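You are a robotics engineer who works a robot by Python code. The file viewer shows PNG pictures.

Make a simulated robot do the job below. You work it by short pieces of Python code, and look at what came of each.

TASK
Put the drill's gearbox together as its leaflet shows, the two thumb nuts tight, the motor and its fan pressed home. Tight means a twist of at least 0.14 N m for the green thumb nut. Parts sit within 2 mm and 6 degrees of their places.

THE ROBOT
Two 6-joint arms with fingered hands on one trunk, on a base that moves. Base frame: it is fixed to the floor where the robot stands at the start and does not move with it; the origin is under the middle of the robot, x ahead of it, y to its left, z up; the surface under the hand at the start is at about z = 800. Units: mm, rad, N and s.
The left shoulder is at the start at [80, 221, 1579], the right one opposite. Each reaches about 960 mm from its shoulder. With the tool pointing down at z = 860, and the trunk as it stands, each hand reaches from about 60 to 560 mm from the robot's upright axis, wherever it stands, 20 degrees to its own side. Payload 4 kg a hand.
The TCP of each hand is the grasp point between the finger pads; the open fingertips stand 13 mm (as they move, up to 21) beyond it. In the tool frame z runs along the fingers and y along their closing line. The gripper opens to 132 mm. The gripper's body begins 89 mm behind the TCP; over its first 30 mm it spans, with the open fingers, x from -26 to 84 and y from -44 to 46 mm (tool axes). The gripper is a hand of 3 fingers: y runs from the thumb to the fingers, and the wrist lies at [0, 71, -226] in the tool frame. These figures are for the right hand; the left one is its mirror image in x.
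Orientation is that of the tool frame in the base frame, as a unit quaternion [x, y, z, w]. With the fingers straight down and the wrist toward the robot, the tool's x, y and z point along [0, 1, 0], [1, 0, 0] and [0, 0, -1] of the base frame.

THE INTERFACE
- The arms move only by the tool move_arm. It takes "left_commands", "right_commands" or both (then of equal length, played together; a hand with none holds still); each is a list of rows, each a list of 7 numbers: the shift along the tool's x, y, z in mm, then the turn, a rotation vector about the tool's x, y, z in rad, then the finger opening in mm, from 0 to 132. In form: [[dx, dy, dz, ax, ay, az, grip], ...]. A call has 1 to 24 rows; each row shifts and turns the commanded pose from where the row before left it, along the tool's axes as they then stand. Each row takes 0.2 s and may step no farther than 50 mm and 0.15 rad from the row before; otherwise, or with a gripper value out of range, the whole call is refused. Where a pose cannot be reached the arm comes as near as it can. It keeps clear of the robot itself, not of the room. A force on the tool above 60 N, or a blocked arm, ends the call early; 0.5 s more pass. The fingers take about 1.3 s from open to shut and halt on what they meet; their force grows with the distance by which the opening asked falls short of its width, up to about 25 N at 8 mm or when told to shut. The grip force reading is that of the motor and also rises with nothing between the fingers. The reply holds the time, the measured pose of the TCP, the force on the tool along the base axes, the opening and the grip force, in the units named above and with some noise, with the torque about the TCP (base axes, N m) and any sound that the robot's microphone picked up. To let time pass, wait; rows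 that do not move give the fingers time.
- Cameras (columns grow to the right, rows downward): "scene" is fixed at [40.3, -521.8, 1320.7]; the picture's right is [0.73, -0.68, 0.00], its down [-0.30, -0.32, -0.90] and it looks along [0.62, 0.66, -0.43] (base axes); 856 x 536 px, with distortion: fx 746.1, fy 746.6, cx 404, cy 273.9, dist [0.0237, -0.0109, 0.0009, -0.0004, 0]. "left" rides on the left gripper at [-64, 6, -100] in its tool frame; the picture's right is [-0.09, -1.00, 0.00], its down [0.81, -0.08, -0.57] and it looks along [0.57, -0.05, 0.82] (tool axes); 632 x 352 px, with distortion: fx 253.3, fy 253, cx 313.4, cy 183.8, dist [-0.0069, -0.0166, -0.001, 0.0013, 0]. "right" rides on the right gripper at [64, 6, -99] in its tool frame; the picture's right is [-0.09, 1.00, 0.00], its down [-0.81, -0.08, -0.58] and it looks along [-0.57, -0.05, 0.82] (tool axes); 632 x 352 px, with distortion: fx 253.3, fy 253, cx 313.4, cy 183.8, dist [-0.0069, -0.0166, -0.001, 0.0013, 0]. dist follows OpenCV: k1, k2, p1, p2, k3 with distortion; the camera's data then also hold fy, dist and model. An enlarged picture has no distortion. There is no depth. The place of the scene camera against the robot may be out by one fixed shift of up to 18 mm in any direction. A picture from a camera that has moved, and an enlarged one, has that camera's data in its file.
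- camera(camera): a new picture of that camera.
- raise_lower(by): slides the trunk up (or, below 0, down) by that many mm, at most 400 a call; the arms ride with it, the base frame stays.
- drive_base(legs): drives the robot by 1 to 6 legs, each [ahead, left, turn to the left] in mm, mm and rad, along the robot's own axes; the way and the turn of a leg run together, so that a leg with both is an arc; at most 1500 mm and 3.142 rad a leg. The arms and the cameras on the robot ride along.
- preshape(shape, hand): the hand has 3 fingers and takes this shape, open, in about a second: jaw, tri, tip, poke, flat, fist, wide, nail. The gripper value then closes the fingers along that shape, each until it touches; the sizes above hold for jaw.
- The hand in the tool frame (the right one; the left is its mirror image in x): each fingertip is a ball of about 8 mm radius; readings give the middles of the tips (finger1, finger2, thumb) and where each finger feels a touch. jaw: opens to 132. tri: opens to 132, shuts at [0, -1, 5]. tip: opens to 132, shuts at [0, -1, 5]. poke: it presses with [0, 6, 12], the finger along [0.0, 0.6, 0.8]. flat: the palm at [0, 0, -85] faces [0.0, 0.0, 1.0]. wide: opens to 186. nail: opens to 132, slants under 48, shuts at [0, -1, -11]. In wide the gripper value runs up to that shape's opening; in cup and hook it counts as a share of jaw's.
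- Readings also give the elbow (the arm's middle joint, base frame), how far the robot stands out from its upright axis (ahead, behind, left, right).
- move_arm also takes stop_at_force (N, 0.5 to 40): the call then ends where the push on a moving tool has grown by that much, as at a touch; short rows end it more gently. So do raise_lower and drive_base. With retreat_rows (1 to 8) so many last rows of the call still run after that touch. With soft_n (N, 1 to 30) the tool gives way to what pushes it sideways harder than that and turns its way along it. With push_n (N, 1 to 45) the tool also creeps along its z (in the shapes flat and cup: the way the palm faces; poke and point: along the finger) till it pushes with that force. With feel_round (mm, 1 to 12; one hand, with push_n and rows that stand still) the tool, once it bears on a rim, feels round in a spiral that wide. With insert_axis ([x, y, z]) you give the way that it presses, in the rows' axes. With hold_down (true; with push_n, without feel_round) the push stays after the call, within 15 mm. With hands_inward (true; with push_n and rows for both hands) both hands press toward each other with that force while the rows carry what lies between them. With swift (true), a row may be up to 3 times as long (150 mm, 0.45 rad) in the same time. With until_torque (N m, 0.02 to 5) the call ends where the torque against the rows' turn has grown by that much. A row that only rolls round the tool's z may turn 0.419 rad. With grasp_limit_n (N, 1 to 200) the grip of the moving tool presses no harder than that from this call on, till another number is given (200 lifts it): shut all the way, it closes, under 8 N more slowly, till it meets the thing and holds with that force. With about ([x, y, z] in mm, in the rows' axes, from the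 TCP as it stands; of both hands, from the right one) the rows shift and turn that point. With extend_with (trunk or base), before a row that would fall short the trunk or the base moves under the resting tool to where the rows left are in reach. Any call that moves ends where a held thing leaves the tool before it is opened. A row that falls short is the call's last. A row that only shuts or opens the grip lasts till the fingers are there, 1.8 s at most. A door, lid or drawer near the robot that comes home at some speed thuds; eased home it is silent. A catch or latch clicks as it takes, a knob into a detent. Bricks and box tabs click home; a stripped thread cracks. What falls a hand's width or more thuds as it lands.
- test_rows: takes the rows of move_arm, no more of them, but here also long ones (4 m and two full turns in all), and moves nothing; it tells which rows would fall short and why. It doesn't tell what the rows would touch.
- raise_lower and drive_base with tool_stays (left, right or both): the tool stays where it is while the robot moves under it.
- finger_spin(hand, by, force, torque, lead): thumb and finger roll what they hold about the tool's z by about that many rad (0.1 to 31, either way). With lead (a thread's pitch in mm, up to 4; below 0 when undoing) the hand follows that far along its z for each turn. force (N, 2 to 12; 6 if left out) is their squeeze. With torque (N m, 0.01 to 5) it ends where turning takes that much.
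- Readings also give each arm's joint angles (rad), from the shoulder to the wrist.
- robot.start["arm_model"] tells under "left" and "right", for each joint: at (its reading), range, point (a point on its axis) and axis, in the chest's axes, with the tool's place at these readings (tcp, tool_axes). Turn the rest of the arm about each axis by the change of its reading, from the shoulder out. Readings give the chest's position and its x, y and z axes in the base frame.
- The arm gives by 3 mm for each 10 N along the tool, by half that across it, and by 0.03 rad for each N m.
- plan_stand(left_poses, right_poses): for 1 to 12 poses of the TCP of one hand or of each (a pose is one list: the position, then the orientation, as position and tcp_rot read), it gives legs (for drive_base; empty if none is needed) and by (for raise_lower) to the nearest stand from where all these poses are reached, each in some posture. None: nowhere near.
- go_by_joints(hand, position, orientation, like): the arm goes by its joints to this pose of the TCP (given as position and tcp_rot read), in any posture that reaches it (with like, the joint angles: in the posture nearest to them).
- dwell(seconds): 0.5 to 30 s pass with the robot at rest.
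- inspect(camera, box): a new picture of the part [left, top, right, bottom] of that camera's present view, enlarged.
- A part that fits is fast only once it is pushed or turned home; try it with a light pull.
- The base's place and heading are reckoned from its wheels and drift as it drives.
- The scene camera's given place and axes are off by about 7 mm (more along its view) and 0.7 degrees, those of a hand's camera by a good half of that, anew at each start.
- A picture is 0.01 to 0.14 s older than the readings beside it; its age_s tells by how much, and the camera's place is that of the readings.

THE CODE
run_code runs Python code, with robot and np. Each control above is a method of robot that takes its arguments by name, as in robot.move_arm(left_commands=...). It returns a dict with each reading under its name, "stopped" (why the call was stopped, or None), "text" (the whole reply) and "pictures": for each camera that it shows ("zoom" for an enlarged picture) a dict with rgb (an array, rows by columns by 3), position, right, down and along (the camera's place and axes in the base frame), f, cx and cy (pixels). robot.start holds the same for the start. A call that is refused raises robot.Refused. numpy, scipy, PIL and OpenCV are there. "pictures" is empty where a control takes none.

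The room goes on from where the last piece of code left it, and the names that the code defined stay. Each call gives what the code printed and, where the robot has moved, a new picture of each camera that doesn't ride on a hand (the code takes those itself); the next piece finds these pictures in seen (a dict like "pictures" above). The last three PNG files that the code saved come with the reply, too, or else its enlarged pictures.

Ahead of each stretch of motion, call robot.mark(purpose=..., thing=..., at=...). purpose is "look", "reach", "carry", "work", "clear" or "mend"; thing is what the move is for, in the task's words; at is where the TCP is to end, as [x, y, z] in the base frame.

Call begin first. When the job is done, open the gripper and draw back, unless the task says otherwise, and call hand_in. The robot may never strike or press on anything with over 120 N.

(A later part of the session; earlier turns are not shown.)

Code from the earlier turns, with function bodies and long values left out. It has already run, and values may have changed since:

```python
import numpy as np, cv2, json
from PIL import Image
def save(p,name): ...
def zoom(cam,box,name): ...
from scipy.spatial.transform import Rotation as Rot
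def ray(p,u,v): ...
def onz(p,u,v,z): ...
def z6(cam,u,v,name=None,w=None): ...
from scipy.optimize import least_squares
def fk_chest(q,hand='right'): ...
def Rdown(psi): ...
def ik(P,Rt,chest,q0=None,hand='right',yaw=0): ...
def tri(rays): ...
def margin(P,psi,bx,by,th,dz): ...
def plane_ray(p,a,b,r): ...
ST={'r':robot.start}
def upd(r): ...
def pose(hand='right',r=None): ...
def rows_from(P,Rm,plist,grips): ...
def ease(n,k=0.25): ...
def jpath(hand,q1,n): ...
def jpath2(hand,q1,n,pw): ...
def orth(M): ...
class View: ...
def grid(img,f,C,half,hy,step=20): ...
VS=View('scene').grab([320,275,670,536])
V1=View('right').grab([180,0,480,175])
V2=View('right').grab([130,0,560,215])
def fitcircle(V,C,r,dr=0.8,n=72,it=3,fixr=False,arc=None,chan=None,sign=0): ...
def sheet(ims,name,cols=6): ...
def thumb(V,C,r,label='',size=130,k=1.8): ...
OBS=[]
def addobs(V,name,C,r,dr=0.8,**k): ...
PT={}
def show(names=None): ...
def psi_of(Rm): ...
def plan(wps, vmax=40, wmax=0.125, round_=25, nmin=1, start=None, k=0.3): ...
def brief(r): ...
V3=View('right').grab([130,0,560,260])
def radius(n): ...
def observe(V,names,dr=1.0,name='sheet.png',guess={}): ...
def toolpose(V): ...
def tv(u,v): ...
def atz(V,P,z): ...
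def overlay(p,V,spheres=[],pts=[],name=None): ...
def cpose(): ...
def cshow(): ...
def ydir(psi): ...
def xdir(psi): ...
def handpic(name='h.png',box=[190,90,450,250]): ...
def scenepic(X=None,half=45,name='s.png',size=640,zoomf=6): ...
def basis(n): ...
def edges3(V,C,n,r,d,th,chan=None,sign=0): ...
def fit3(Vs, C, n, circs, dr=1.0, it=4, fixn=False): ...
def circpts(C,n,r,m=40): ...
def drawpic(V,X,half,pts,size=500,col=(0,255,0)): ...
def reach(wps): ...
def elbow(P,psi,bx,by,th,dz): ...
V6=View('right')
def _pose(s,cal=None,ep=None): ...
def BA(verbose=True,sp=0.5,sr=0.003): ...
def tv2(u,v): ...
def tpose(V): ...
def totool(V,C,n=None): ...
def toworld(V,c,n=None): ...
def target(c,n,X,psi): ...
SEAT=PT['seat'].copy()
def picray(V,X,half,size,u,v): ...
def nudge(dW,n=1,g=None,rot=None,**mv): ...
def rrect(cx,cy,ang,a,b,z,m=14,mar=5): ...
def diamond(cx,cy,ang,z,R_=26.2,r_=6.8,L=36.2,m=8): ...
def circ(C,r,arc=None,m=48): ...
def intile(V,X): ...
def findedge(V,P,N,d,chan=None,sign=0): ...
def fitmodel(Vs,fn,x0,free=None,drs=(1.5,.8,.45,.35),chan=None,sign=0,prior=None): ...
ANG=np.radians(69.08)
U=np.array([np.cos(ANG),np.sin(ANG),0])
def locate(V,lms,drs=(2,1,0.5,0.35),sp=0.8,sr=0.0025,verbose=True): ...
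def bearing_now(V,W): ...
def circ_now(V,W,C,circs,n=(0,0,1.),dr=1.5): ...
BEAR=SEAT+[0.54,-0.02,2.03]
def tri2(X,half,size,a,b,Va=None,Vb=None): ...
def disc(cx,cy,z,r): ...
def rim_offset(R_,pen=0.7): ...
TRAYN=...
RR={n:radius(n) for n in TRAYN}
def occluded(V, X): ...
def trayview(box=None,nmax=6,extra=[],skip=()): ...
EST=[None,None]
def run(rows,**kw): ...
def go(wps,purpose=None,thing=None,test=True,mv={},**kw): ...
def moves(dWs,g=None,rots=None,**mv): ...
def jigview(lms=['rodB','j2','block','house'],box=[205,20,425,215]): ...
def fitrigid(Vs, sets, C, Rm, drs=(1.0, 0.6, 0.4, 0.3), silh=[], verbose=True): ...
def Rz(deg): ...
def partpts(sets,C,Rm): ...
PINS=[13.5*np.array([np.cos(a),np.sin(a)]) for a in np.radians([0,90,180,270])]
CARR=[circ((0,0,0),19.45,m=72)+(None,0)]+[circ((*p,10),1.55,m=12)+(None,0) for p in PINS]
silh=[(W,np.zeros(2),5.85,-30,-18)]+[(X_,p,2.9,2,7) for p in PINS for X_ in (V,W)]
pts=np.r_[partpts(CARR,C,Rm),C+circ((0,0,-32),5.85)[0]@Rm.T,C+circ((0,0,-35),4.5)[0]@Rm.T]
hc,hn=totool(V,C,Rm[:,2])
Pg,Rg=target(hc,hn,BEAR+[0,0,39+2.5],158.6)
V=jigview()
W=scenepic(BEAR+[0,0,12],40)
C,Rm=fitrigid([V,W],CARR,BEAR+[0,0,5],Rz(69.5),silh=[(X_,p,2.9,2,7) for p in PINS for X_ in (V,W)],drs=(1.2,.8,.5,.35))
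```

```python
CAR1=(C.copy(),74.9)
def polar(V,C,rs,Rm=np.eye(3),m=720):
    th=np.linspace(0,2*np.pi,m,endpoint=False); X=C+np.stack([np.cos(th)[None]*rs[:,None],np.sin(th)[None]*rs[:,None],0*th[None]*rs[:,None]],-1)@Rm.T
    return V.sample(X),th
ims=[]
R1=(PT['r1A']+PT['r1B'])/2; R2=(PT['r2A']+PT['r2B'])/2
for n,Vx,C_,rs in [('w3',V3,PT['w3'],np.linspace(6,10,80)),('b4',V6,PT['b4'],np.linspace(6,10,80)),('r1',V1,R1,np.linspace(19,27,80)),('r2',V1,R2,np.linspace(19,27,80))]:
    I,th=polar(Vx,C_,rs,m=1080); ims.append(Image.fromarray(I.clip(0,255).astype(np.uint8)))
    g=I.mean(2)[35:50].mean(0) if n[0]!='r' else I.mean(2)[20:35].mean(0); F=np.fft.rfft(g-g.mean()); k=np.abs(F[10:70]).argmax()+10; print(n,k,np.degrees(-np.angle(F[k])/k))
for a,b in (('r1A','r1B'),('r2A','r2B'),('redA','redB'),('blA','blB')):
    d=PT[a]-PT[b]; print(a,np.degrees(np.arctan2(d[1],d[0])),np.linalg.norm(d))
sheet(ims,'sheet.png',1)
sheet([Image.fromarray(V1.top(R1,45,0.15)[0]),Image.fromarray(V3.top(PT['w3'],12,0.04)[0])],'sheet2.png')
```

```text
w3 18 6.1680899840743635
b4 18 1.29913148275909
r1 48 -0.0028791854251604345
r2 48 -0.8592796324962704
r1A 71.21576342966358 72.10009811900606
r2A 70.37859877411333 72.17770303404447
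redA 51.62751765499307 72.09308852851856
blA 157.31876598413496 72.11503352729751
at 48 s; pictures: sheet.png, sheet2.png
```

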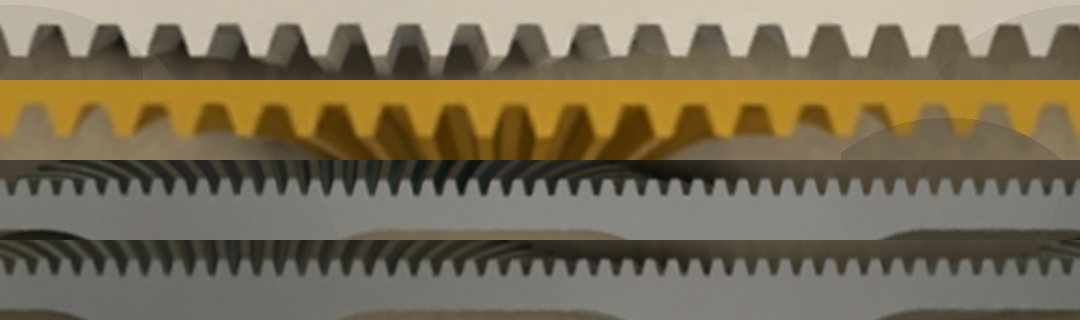

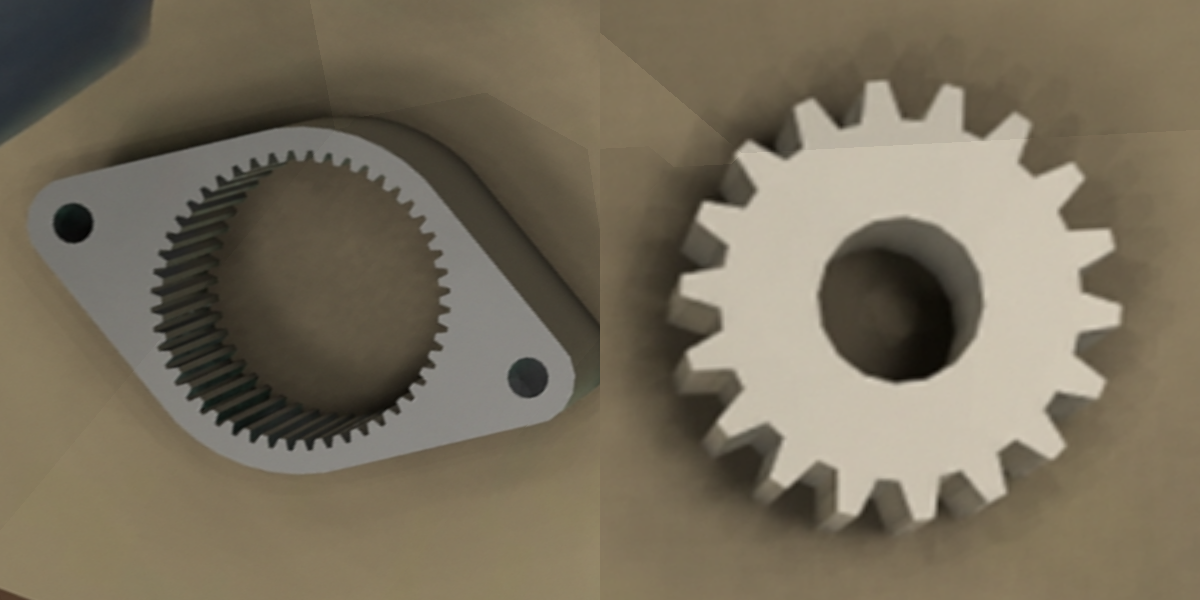

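```python
def sray(u,v):
    p=VS.full; K=np.array([[p['f'],0,p['cx']],[0,p['fy'],p['cy']],[0,0,1.]])
    return VS.rayn(cv2.undistortPoints(np.array([[[u,v]]],float),K,np.array(p['dist'],float))[0,0])
def hray(V,u,v):
    p=V.full; K=np.array([[p['f'],0,p['cx']],[0,p['fy'],p['cy']],[0,0,1.]])
    return V.rayn(cv2.undistortPoints(np.array([[[u,v]]],float),K,np.array(p['dist'],float))[0,0])
BL,e=tri([sray(549.3,286.7),hray(V2,242.5,202),hray(V3,366,251)]); print(BL,e)
nrm=np.array([np.sin(ANG),-np.cos(ANG),0])
o,d=sray(654,106.5); TL=o+d*((BL-o)@U)/(d@U); print(TL,BL@nrm,TL@nrm,'lean',np.degrees(np.arctan2((TL-BL)@nrm,TL[2]-BL[2])))
o,d=sray(768,458); BR=o+d*(BL[2]-o[2])/d[2]; print(BR,BR@nrm)
for n in ('b1','b4','nut1','redC','w1','fan'): print(n,PT[n]@nrm)
Pt,Rt=EST
W=View('scene').grab([470,280,650,450],4)
pts=[Pt+Rt@np.array([0,y,z]) for y in range(-80,81,10) for z in range(-100,11,10)]
sheet([drawpic(W,Pt+[0,0,45],85,pts,800)],'sheet.png'); save(V.full,'r2.png')
```

```text
[880.97  67.09 808.25] [np.float64(0.6983489473046622), np.float64(1.9783476734601113), np.float64(2.339361057542968)]
[1019.21   14.25 1064.68] 798.9408291171038 946.9316983683532 lean 29.99030520582153
[ 730.34 -324.27  808.25] 797.9855918601074
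b1 756.8853341623394
b4 755.5551945204012
nut1 747.8977637231862
redC 728.8784505607651
w1 712.0832716981071
fan 699.0420234897491
at 48 s; pictures: sheet.png, r2.png
```

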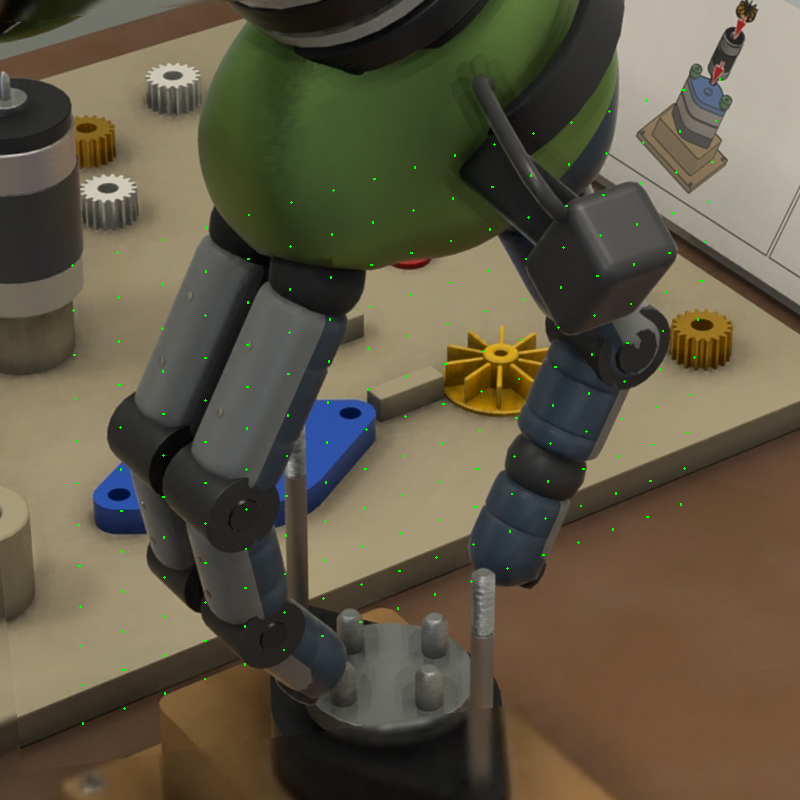

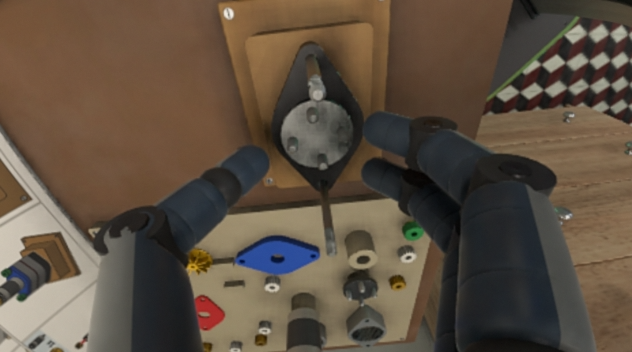

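```python
def gearsets():
    P=[];N=[]
    for k in range(18):
        a=np.radians(20*k); e=lambda t:np.array([np.cos(t),np.sin(t),0])
        P+=[8.85*e(a),7.2*e(a+np.radians(10))]; N+=[e(a),e(a+np.radians(10))]
        for sg in (1,-1):
            p0=7.2*e(a+sg*np.radians(6.65)); p1=8.85*e(a+sg*np.radians(3.1)); t=(p1-p0)/np.linalg.norm(p1-p0)
            P.append(0.5*(p0+p1)); N.append(sg*np.array([-t[1],t[0],0]))
    return [circ((0,0,0),3.22,m=36)+(None,0),(np.array(P),np.array(N),None,0)]
GEAR=gearsets()
def gearphase(V,C,Rm=np.eye(3),nt=18,rs=(7.7,8.4)):
    I,th=polar(V,C,np.linspace(*rs,5),Rm); ref,_=polar(V,C,np.array([5.,6.]),Rm); ref=np.median(ref.reshape(-1,3),0)
    g=np.exp(-np.linalg.norm(I-ref,axis=2)/18).mean(0); F=((g-g.mean())*np.exp(1j*nt*th)).mean(); return np.degrees(np.angle(F))/nt,abs(F)
def fitgear(Vs,C,Rm=np.eye(3),dr=1.5,verbose=True):
    C=np.array(C,float)
    cs=[fitcircle(V,C,3.22,dr)[0] for V in Vs]
    C=tri([V.rayn(V.norm(c)) for V,c in zip(Vs,cs)])[0] if len(Vs)>1 else cs[0]
    ph,a=gearphase(Vs[0],C,Rm)
    return fitrigid(Vs,GEAR,C,Rm@Rz(ph),drs=(.45,.35,.3),verbose=verbose)
GOFF=2.75
def over_gear(name,psi,vias,thing,z=846,g=25):
    T=PT[name]-GOFF*ydir(psi)
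    r=go(vias+[((T[0],T[1],z+30),psi,g),((T[0],T[1],z),psi,g)],'reach',thing,vmax=38,round_=24)
    V=trayview([270,100,365,170]); handpic(); return V
V=over_gear('b4',150,[((534,-184,932),158,40),((640,-160,925),154,30)],'brass gear')
C,Rm=fitgear([V],PT['b4']); print(C-PT['b4'])
W=scenepic(EST[0]+[0,0,15],60)
```

```text
t 50.5 P [ 760.7 -137.9  845.9] psi 149.8 tilt [-2.  3.] F [-0.2, 0.3, 0.1] T [-0.04, -0.03, 0.01] w 24.8 gf 0.0 stop: None
  tips [[12.3, 20.9, 5.8], [-12.4, 20.5, 5.2], [-0.1, -22.3, 4.0]]
  cam-pose [ 759.79 -137.66  845.37] psi 149.88 tilt [-1.6  6.7]
  lm ['b4', 's3', 'blB', 'blC', 'redB', 'redC']
  locate dv [-0.52 -2.52 -0.11 -0.66 -0.26  0.2 ] inl [(0, 0), (11, 32), (32, 32), (32, 32), (32, 32), (14, 32)]
  true [ 760.53 -138.25  845.09] psi 149.80
  fit [225.91  46.81 821.93] axis [ 65.  74. 995.] yaw -0.0 inl 0 / 108
[-0.5  -0.26  2.87]
at 50 s; pictures: scene, h.png, s.png
```

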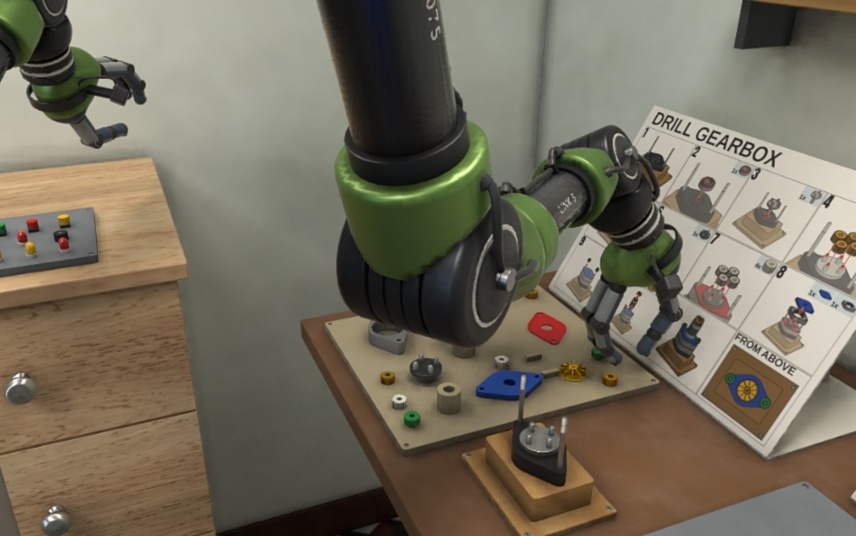

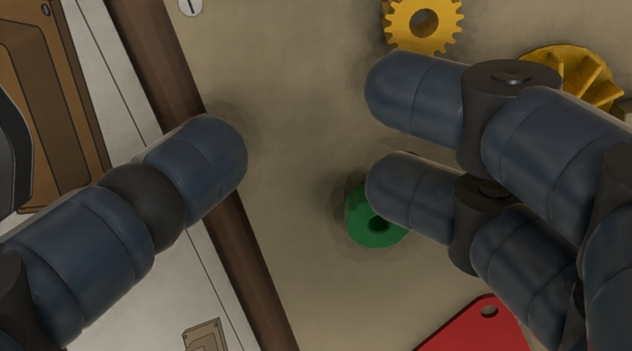

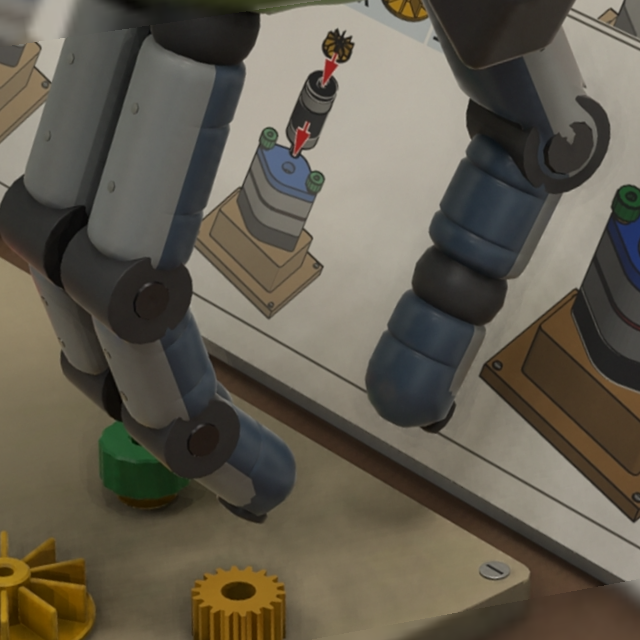

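```python
print(ST['r']['text'])
W=View('scene').grab([340,275,670,440])
C_=(690,20,819); 
grid(*W.top(C_,220,0.45,220),C_,220,220).save('topa.png')
for n in TRAYN:
    try:
        c,r_,e=fitcircle(W,PT[n],RR[n],1.0); print(n,np.round(c-PT[n],1)[:2],round(r_,2),round(e,2),end=' | ')
    except Exception as ex: print(n,'x')
```

```text
clock: 50.5
left_position: [447.1, 471.0, 1073.2]
left_tcp_rot: [0.494, 0.705, 0.47, 0.194]
left_contact_force: [-0.7, -0.1, 0.8]
left_ft_torque: [-0.02, 0.01, 0.0]
left_width: 29.0
left_finger_force: 0.1
left_shape: jaw
left_fingertips: [[-12.1, 23.1, 6.0], [11.6, 22.6, 5.2], [0.5, -24.5, 3.6]]
left_joint angles: [0.253, -0.098, 0.0, 2.255, -0.096, -1.759, -0.3]
left_elbow: [77.1, 175.2, 1088.1]
right_position: [760.7, -137.9, 845.9]
right_tcp_rot: [-0.499, 0.867, 0.0, -0.002]
right_contact_force: [-0.2, 0.3, 0.1]
right_ft_torque: [-0.04, -0.03, 0.01]
right_width: 24.8
right_finger_force: 0.0
right_shape: jaw
right_fingertips: [[12.3, 20.9, 5.8], [-12.4, 20.5, 5.2], [-0.1, -22.3, 4.0]]
right_joint angles: [0.155, 0.192, 0.0, 1.4, -0.538, -1.133, -2.218]
right_elbow: [368.5, -196.6, 1103.2]
right joints allow a turn about the tool's z of: [1.745, -0.524]
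trunk travel left (down, up): [-716.0, 124.0]
robot x, y, heading: [96.5, -61.6, 0.44]
stands out: [613.0, 290.0, 360.0, 407.0]
chest position: [100.3, -59.7, 1463.8]
chest axes: [[0.9066, 0.4221, -0.0018], [-0.4221, 0.9066, 0.0], [0.0016, 0.0007, 1.0]]
b1 [ 0.1 -0.1] 3.11 0.03 | b2 [ 0.2 -0.4] 3.27 0.13 | b3 [-0. -0.] 3.22 0.03 | b4 [ 0.2 -0.1] 3.16 0.15 | w1 [ 0.2 -0.5] 3.53 0.14 | w2 [-0.5  0.2] 3.81 0.14 | w3 [0. 0.] 3.22 0.02 | w4 [-0.1 -0.1] 3.21 0.03 | nut1 [ 0.5 -0. ] 2.56 0.13 | nut2 [-0.2 -0.1] 2.77 0.05 | redA [ 0.1 -0. ] 2.94 0.04 | redB [0.1 0. ] 2.94 0.02 | redC [ 0.1 -0. ] 7.45 0.04 | r1A [1.1 0.2] 2.99 0.13 | r1B [-0. -0.] 2.95 0.03 | r2A [ 0.4 -0.4] 2.74 0.18 | r2B [-0.  -0.9] 2.59 0.12 | blA [0. 0.] 2.94 0.03 | blB [-0.   0.1] 2.94 0.03 | blC [0.  0.1] 7.19 0.02 | s1 [-0.2  0. ] 3.13 0.13 | s2 [-0.3  0.3] 2.25 0.12 | s3 [0.2 0.1] 3.05 0.05 | s4 [0.4 1. ] 2.32 0.08 | mot [ 0.1 -0.4] 6.16 0.17 | fan [0. 0.] 1.75 0.07 |
at 50 s; pictures: topa.png
```

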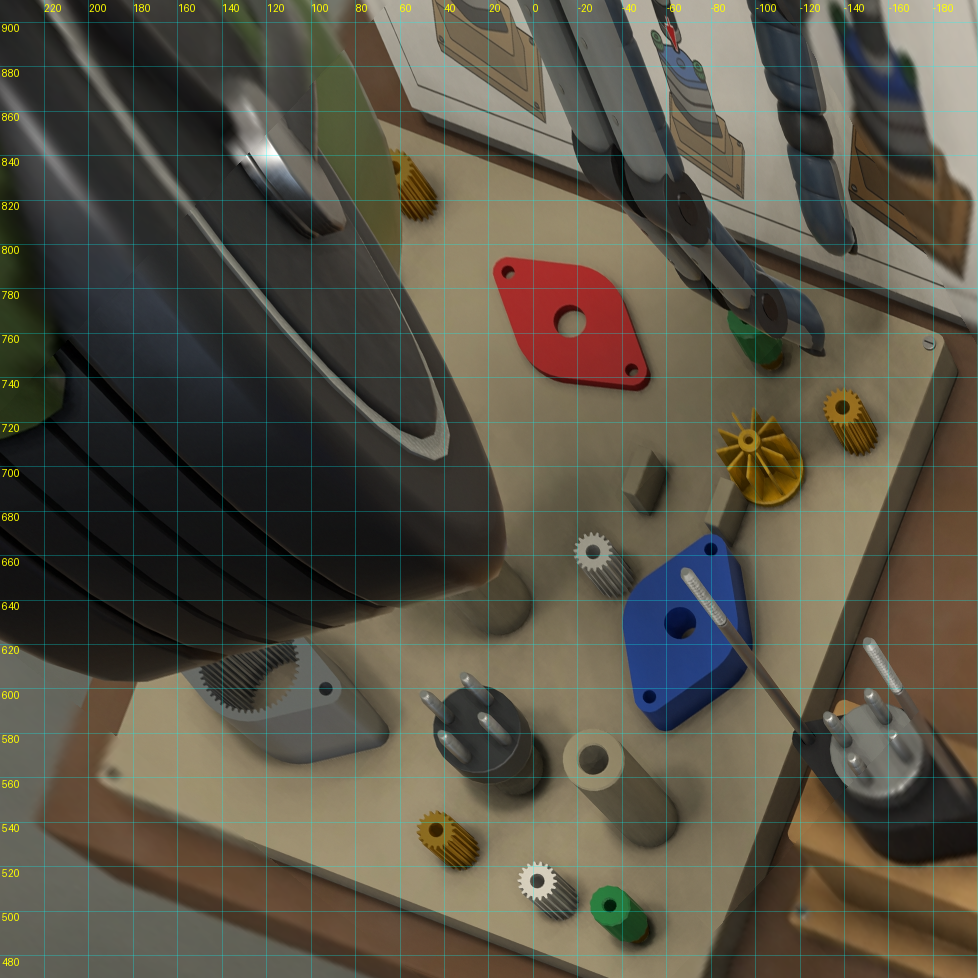

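```python
OBS[:]=[o for o in OBS]; c,r_,e=fitcircle(W,(910-407*.45,240-843*.45,819.05),3.22,1.2); print(c,r_,e)
PT['b4']=c; T=c-GOFF*ydir(173)
r=go([((T[0],T[1],840),173,23)],'reach','brass gear',vmax=14)
V=trayview([270,100,365,180]); handpic()
C,Rm=fitgear([V],PT['b4']); print(C-PT['b4'],totool(V,C))
```

```text
[ 726.83 -138.97  819.05] 3.2139198974706407 0.022198622740099205
t 52.0 P [ 729.  -139.8  840. ] psi 173.0 tilt [ 6. -0.] F [0.6, -0.7, -0.1] T [-0.02, -0.03, -0.05] w 23.5 gf 0.0 stop: None
  tips [[12.8, 20.4, 6.3], [-12.4, 20.5, 5.2], [-0.1, -20.9, 3.3]]
  cam-pose [ 729.89 -140.7   838.14] psi 173.00 tilt [ 3.7 -0.4]
  lm ['b4', 's3', 'nut1', 'redB', 'redC', 'redA']
  locate dv [-1.82 -0.34  0.33  0.    1.22  0.05] inl [(31, 32), (8, 32), (32, 32), (32, 32), (17, 32), (30, 32)]
  true [ 730.18 -139.53  838.91] psi 172.98
  fit [196.35  44.09 818.94] axis [  -4.   -2. 1000.] yaw -5.4 inl 103 / 108
[ 0.02  0.05 -0.11] [-0.09  3.39 19.97]
at 52 s; pictures: scene, h.png
```

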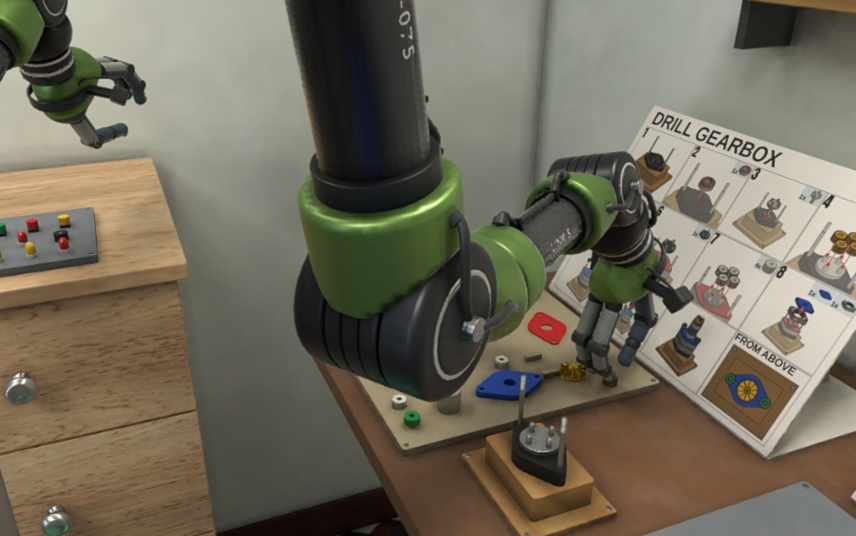

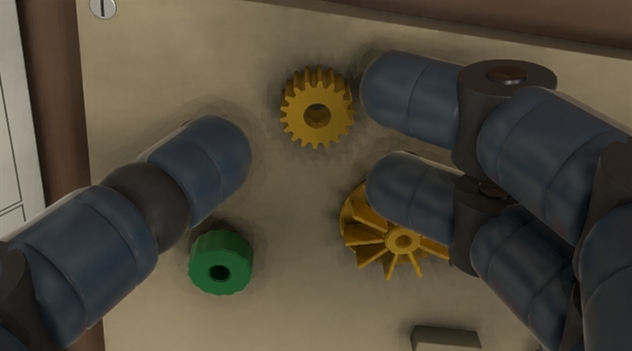

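```python
def grip_gear(V,C,psi,thing,ztool=6.0,force=4,off=GOFF):
    T=C-off*ydir(psi)+[0,0,ztool]
    rows,out=plan([(T,psi,22)],start=tuple(EST),vmax=7)
    robot.mark(purpose='reach',thing=thing,at=[float(x) for x in T])
    r=run(rows+[[0,0,0,0,0,0,0]],grasp_limit_n=force); return r
r=grip_gear(V,C,173,'brass gear')
V=trayview([270,125,365,200],skip=['b4']); handpic(box=[250,115,390,200])
C,Rm=fitgear([V],PT['b4']); print(C-PT['b4'],totool(V,C,Rm[:,2]))
```

```text
t 53.9 P [ 728.4 -139.3  825.4] psi 172.9 tilt [-7. -1.] F [0.1, 0.3, 0.5] T [0.01, 0.0, 0.02] w 7.0 gf 2.8 stop: None
  tips [[11.7, 10.0, 4.6], [-12.3, 11.4, 4.4], [-0.5, -12.2, 4.1]]
  > right_touch: [[5.6, 6.7, 5.0], [-6.8, 7.0, 5.8], [-0.3, -4.8, 5.3]]
  cam-pose [ 727.88 -140.27  824.61] psi 172.85 tilt [-7.7  0.4]
  lm ['s3', 'nut1', 'redB', 'redC', 'redA']
  locate dv [ 0.56 -0.63 -2.89 -0.78  0.62  0.12] inl [(18, 32), (31, 32), (30, 32), (15, 32), (28, 32)]
  true [ 728.86 -139.95  824.84] psi 172.96
  fit [195.65  44.19 819.64] axis [ 30.  36. 999.] yaw -5.2 inl 73 / 108
[-0.68  0.15  0.59] (array([-0.84,  2.84,  5.18]), array([-0.03, -0.03, -1.  ]))
at 54 s; pictures: scene, h.png
```

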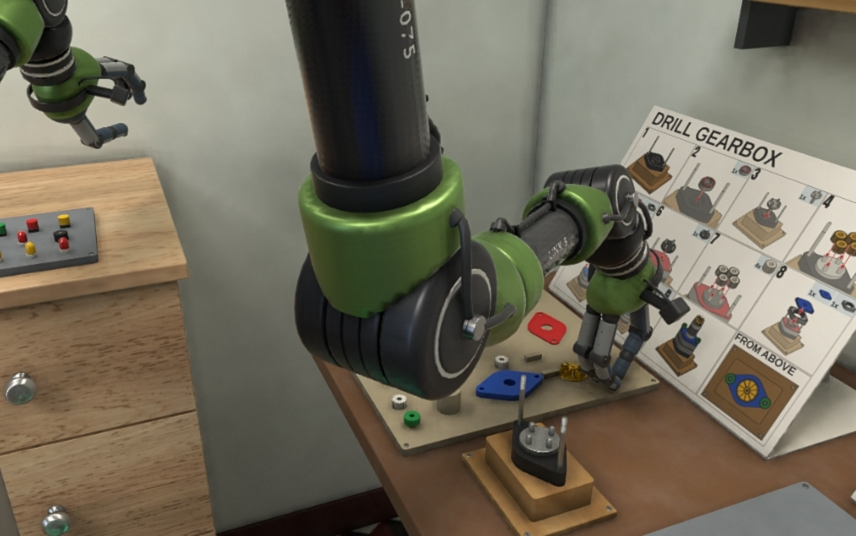

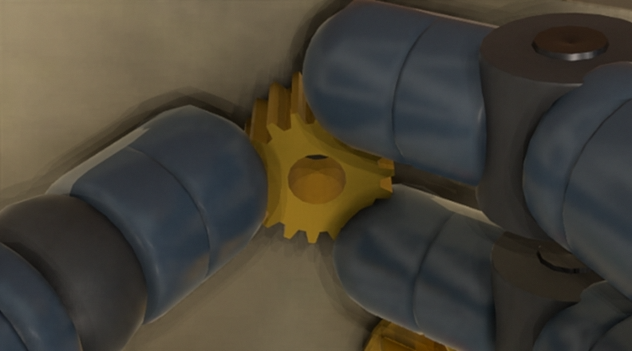

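```python
hc,hn=totool(V,C,Rm[:,2]); hR=EST[1].T@Rm
robot.mark(purpose='carry',thing='brass gear',at=[729,-140,845])
r=moves([(0,0,4),(0,0,8),(0,0,8)])
def ingrip(V,Ws=[],dr=1.2):
    global hc,hn,hR
    Pt,Rt=tpose(V); C,Rm=Pt+Rt@hc,Rt@hR
    cs=[fitcircle(X_,C,3.22,dr)[0] for X_ in [V]+Ws]
    C=tri([X_.rayn(X_.norm(c)) for X_,c in zip([V]+Ws,cs)])[0] if Ws else cs[0]
    C,Rm=fitrigid([V]+Ws,GEAR,C,Rm,drs=(.5,.4,.3,.3))
    hc,hR=Rt.T@(C-Pt),Rt.T@Rm; hn=hR[:,2]; print('  in hand',hc,np.round(hn*1000)); return C,Rm
V=View('right').grab([270,125,365,185]); C,Rm=ingrip(V); handpic(box=[250,115,390,200])
```

```text
t 54.9 P [ 728.6 -138.9  844.1] psi 172.9 tilt [-9. -2.] F [-0.6, -1.0, 0.2] T [0.03, -0.03, -0.02] w 7.1 gf 3.6 stop: None
  tips [[11.7, 10.0, 4.6], [-12.3, 11.4, 4.4], [-0.5, -12.2, 4.1]]
  > right_touch: [[5.6, 5.9, 5.5], [-6.1, 7.5, 4.9], [0.3, -4.6, 6.2]]
  cam-pose [ 729.09 -139.17  845.42] psi 172.89 tilt [-7.7 -0.1]
  fit [195.98  44.92 840.28] axis [ 67.  24. 997.] yaw -5.7 inl 71 / 108
  in hand [-0.79  2.72  5.12] [ -25.  -65. -998.]
at 55 s; pictures: scene, h.png
```

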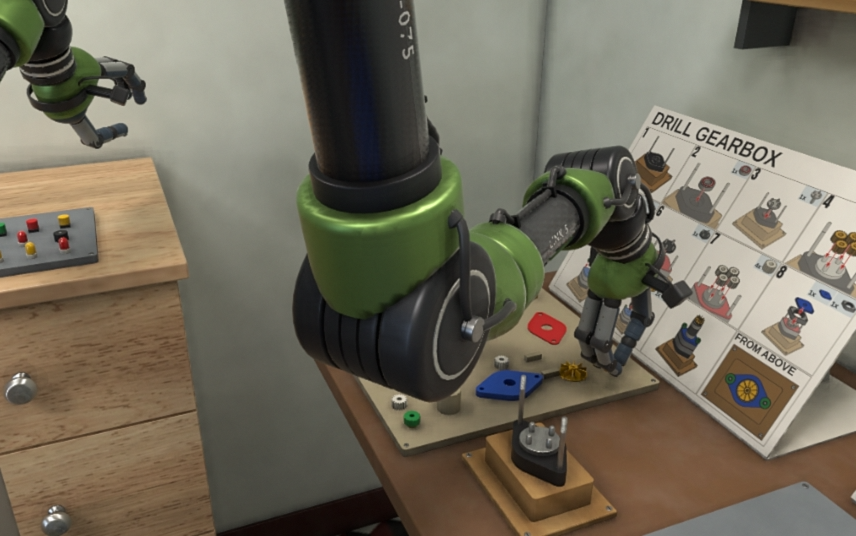

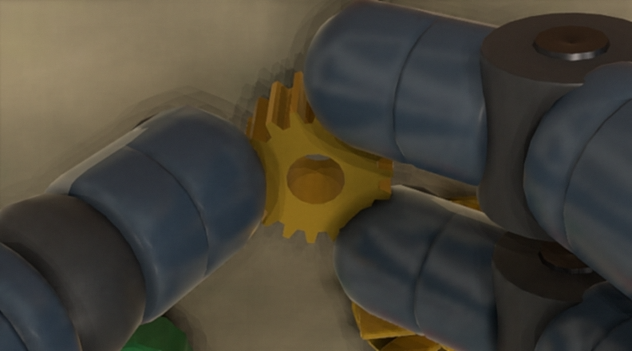

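```python
def pinpos(car,k):
    a=np.radians(car[1]+90*k); return car[0]+[13.5*np.cos(a),13.5*np.sin(a),10]
def tooth(car,k,ringang=None):
    ringang=np.degrees(ANG) if ringang is None else ringang
    phi=car[1]+90*k; d=(ringang-phi+3.75)%7.5-3.75; return (phi+d*48/18)%20
def yaw_of(Rm): return np.degrees(np.arctan2(Rm[1,0],Rm[0,0]))
def gear_target(car,k,gap,psi0=159,comp=1.0):
    n=hn*np.array([comp,comp,1]); n/=np.linalg.norm(n)
    _,Rg=target(hc,n,[0,0,0],psi0); d=(tooth(car,k)-yaw_of(Rg@hR)+10)%20-10
    return target(hc-10*hn,n,pinpos(car,k)+[0,0,gap],psi0+d)
Pg,Rg=gear_target(CAR1,0,5); print(Pg,psi_of(Rg))
r=go([((715,-143,905),170,0),((600,-165,940),Rg,0),((Pg[0],Pg[1],938),Rg,0),(Pg,Rg,0)],'carry','brass gear',vmax=30,round_=24)
V=jigview(); handpic(box=[240,80,400,200]); W=scenepic(CAR1[0]+[0,0,14],30)
C,Rm=ingrip(V,[W])
```

```text
[ 536.58 -171.93  888.43] 157.83903759301256
t 57.9 P [ 534.4 -172.8  891. ] psi 158.0 tilt [  2. -64.] F [-0.3, 0.9, -0.5] T [-0.05, 0.02, 0.02] w 7.2 gf 3.9 stop: None
  tips [[11.7, 10.0, 4.6], [-12.3, 11.4, 4.4], [0.5, -12.0, 2.9]]
  > right_touch: [[5.7, 5.8, 5.0], [-5.9, 7.9, 5.6], [-0.3, -4.8, 5.8]]
  cam-pose [ 536.45 -173.09  890.  ] psi 157.95 tilt [  2.1 -64.1]
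  locate dv [-0.82 -0.91 -2.3   1.84  0.3  -0.21] inl [(32, 32), (0, 0), (31, 39), (35, 41)]
  true [ 535.   -172.12  890.3 ] psi 158.03
  fit [  2.3  12.7 885. ] axis [  26.  -11. 1000.] yaw -19.5 inl 112 / 216
  in hand [-0.72  3.03  5.15] [ -26.  -88. -996.]
at 58 s; pictures: scene, h.png, s.png
```

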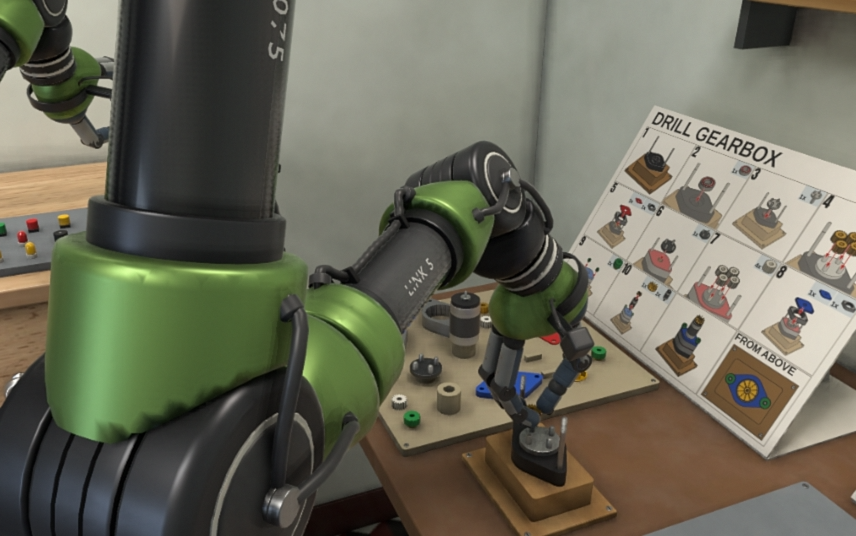

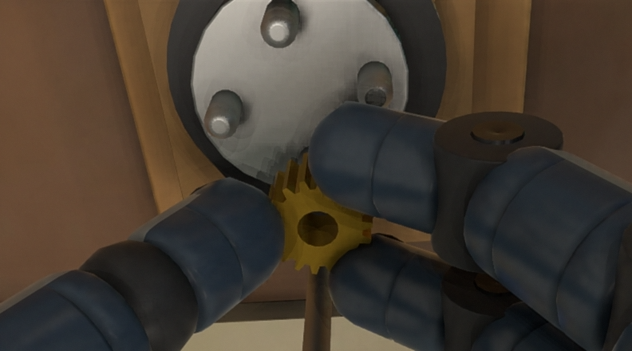

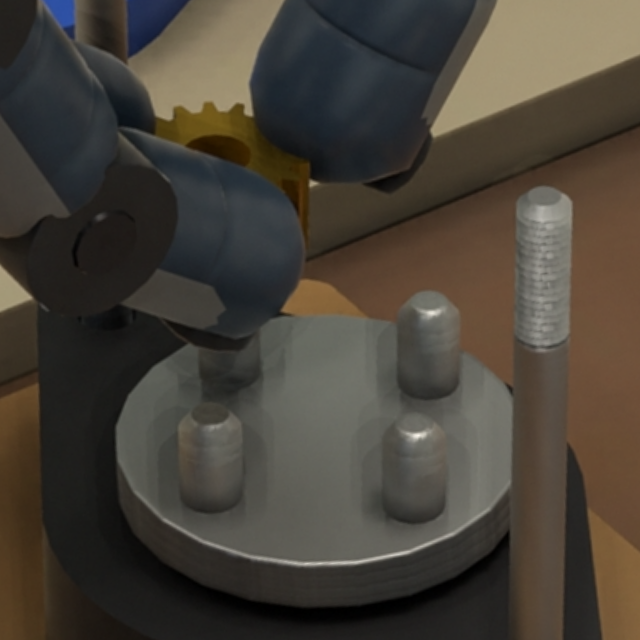

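```python
def fitcar(Vs,car,pins=(0,1,2,3),verbose=True):
    sets=[CARR[0]]+[CARR[1+k] for k in pins]
    C,Rm=fitrigid(Vs,sets,car[0],Rz(car[1]),silh=[(X_,PINS[k],2.9,2,7) for k in pins for X_ in Vs],drs=(1.0,.7,.45,.35),verbose=verbose)
    return (np.r_[C[:2],car[0][2]],yaw_of(Rm))
car=fitcar([V,W],CAR1,(1,2,3)); 
def set_gear(car,k,thing,depth=4.5,force=2.5,psi0=159,comp=1.0):
    Pg,Rg=gear_target(car,k,1.5,psi0,comp)
    rows,out=plan([(Pg,Rg,0)],start=tuple(EST),vmax=2.5)
    d=Rg.T@np.array([0,0,-1.]); rows+=[[*map(float,d),0,0,0,0]]*int(round(depth+1.5))
    robot.mark(purpose='carry',thing=thing,at=[float(x) for x in Pg-[0,0,depth+1.5]])
    return run(rows,stop_at_force=force)
r=set_gear(CAR1,0,'brass gear')
V=jigview(); handpic(box=[240,80,400,200]); W=scenepic(CAR1[0]+[0,0,14],30)
C,Rm=ingrip(V,[W]); print('bottom vs pin',C-10*Rm[:,2]-pinpos(CAR1,0))
```

```text
fit [  0.8   -0.16 858.1 ] axis [  -3.   -4. 1000.] yaw 74.9 inl 224 / 360
t 60.5 P [ 537.6 -171.3  880.3] psi 156.7 tilt [-11. -96.] F [0.0, -0.7, 2.0] T [-0.04, 0.01, 0.01] w 4.5 gf 2.7 stop: stopped in row 9 (right hand): the force on the tool changed by as much as was asked; the commanded pose now lies on the row's line, as far along as the tool got
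  tips [[12.6, 5.8, 4.6], [-13.0, 8.5, 3.8], [0.0, -8.8, 2.5]]
  > right_touch: [[5.0, 4.4, 6.0], [-6.0, 5.8, 6.8], [-0.5, -4.5, 9.9]]
  > stopped in row 9 (right hand): the force on the tool changed by as much as was asked; the commanded pose now lies on the row's line, as far along as the tool got
  cam-pose [ 537.53 -173.16  879.75] psi 156.86 tilt [-11.3 -94. ]
  locate dv [ 0.27 -1.86 -3.19  1.2   0.47  0.16] inl [(32, 32), (0, 0), (25, 30), (32, 36)]
  true [ 536.89 -172.3   879.8 ] psi 156.94
  fit [  3.78  12.99 873.96] axis [-136.   43.  990.] yaw -25.1 inl 39 / 216
  in hand [-0.94  3.83  5.53] [ -12.   48. -999.]
bottom vs pin [ 0.92 -0.26 -4.09]
at 60 s; pictures: scene, h.png, s.png
```

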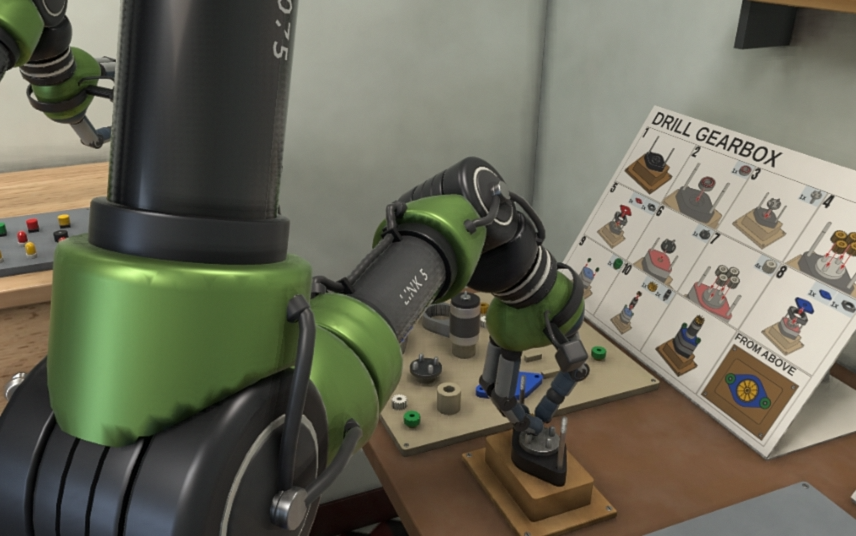

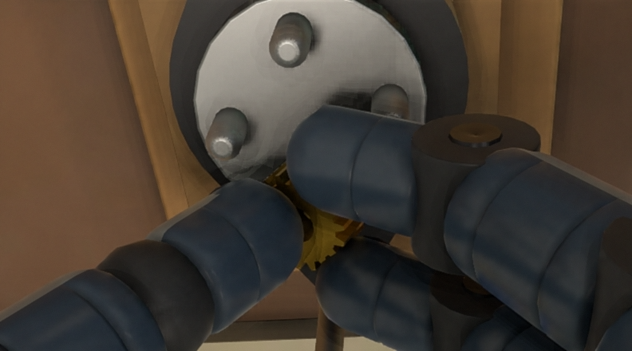

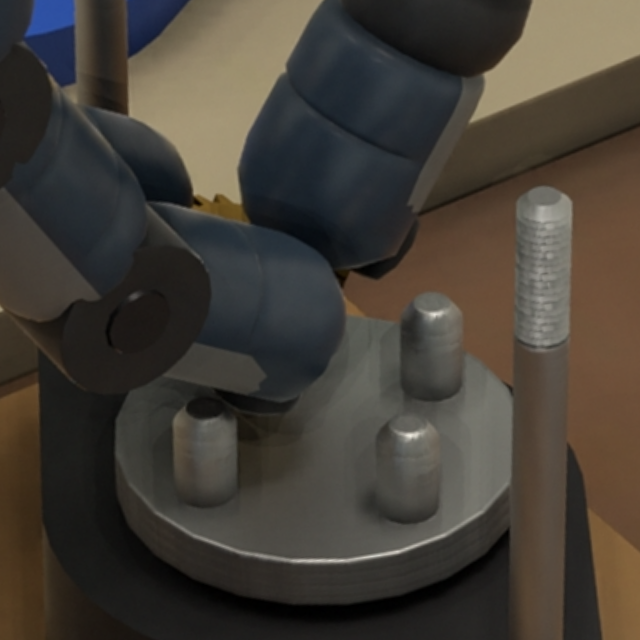

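```python
def bright(im,g=0.6): return Image.fromarray((255*(np.asarray(im)/255.)**g).astype(np.uint8))
P_=pinpos(CAR1,0)
pts=np.r_[circ(P_,1.55,m=12)[0],circ(P_+[0,0,3],8.85,m=36)[0],circ(P_+[0,0,3],3.2,m=16)[0]]
sheet([bright(drawpic(X_,P_+[0,0,2],16,pts,600)) for X_ in (V,W)],'sheet.png')
```

```text
at 60 s; pictures: sheet.png
```

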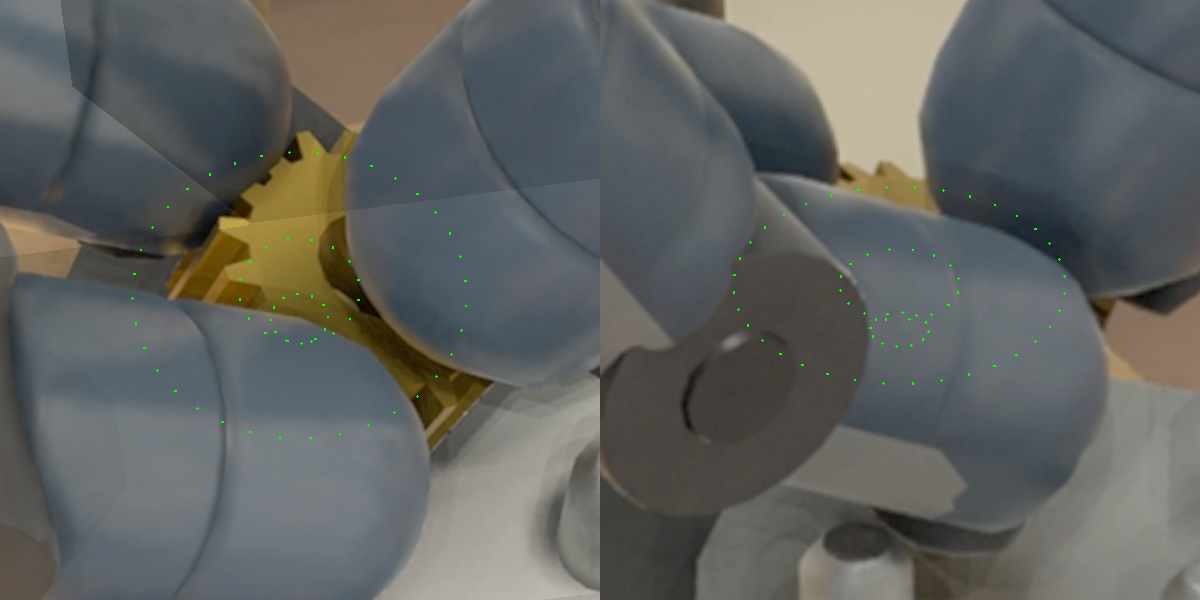

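```python
robot.mark(purpose='clear',thing='brass gear',at=[537,-172.3,880.5])
r=moves([(0,0,0.6)],g=20)
V=jigview(); handpic(box=[240,80,400,200]); W=scenepic(CAR1[0]+[0,0,14],30)
```

```text
t 61.9 P [ 538.1 -173.   880.9] psi 156.9 tilt [-11. -96.] F [2.6, -0.1, 4.3] T [-0.04, 0.07, 0.03] w 20.9 gf 0.1 stop: None
  tips [[11.6, 17.0, 4.2], [-11.3, 17.8, 6.1], [0.1, -18.4, 4.3]]
  > right_touch: [[13.5, 19.2, 11.2], -, -]
  cam-pose [ 538.7  -173.36  881.48] psi 156.90 tilt [-11.6 -95.3]
  locate dv [ 0.68 -0.6  -3.05  0.95  0.05  0.22] inl [(32, 32), (0, 0), (27, 34), (42, 43)]
  true [ 538.02 -172.87  881.22] psi 157.02
at 62 s; pictures: scene, h.png, s.png
```

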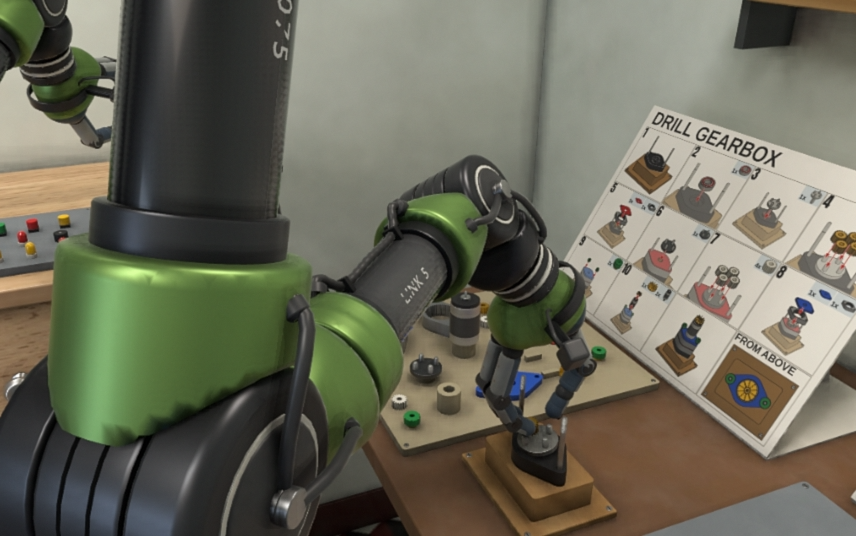

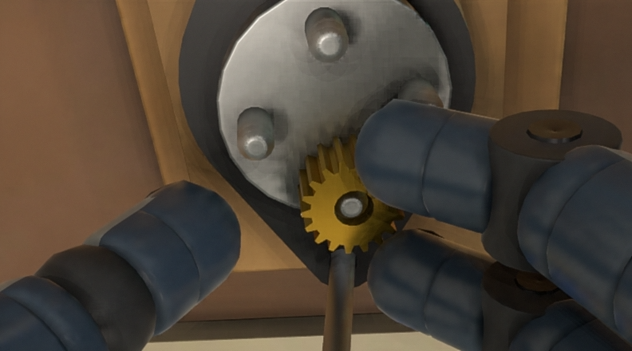

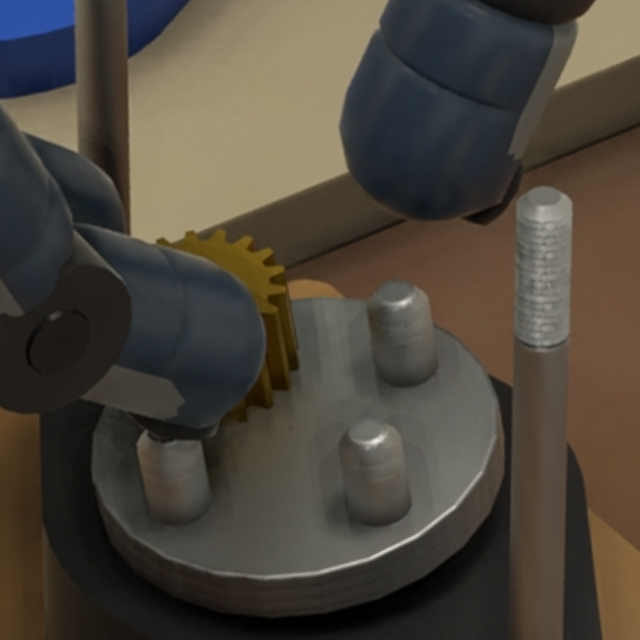

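```python
robot.mark(purpose='clear',thing='brass gear',at=[538,-173,905])
r=moves([(0,0,3),(0,0,8),(0,0,13)])
V=jigview(); handpic(box=[240,40,400,160]); W=scenepic(CAR1[0]+[0,0,8],30)
CAR1=fitcar([V,W],CAR1,(1,2,3))
C,Rm=fitgear([V,W],pinpos(CAR1,0)); print(C-pinpos(CAR1,0),yaw_of(Rm)%20,tooth(CAR1,0))
```

```text
t 63.1 P [ 537.3 -173.2  904.5] psi 156.7 tilt [-11. -96.] F [0.2, -0.4, -0.2] T [-0.04, -0.02, 0.0] w 19.9 gf 0.1 stop: None
  tips [[12.3, 19.1, 6.1], [-11.3, 17.8, 6.1], [0.1, -18.4, 4.3]]
  cam-pose [ 537.81 -174.17  903.84] psi 156.83 tilt [-11.3 -93.6]
  locate dv [-0.5  -1.32 -3.12  1.06  0.73  0.63] inl [(32, 32), (0, 0), (40, 43), (44, 46)]
  true [ 537.53 -172.86  903.73] psi 156.93
  fit [ -0.05  -0.09 858.11] axis [  -3.   -4. 1000.] yaw 70.8 inl 231 / 360
  fit [  4.46  12.59 868.2 ] axis [  -3.   -2. 1000.] yaw -2.5 inl 194 / 216
[ 0.08 -0.07  0.04] 17.49972881687295 6.165913069691001
at 63 s; pictures: scene, h.png, s.png
```

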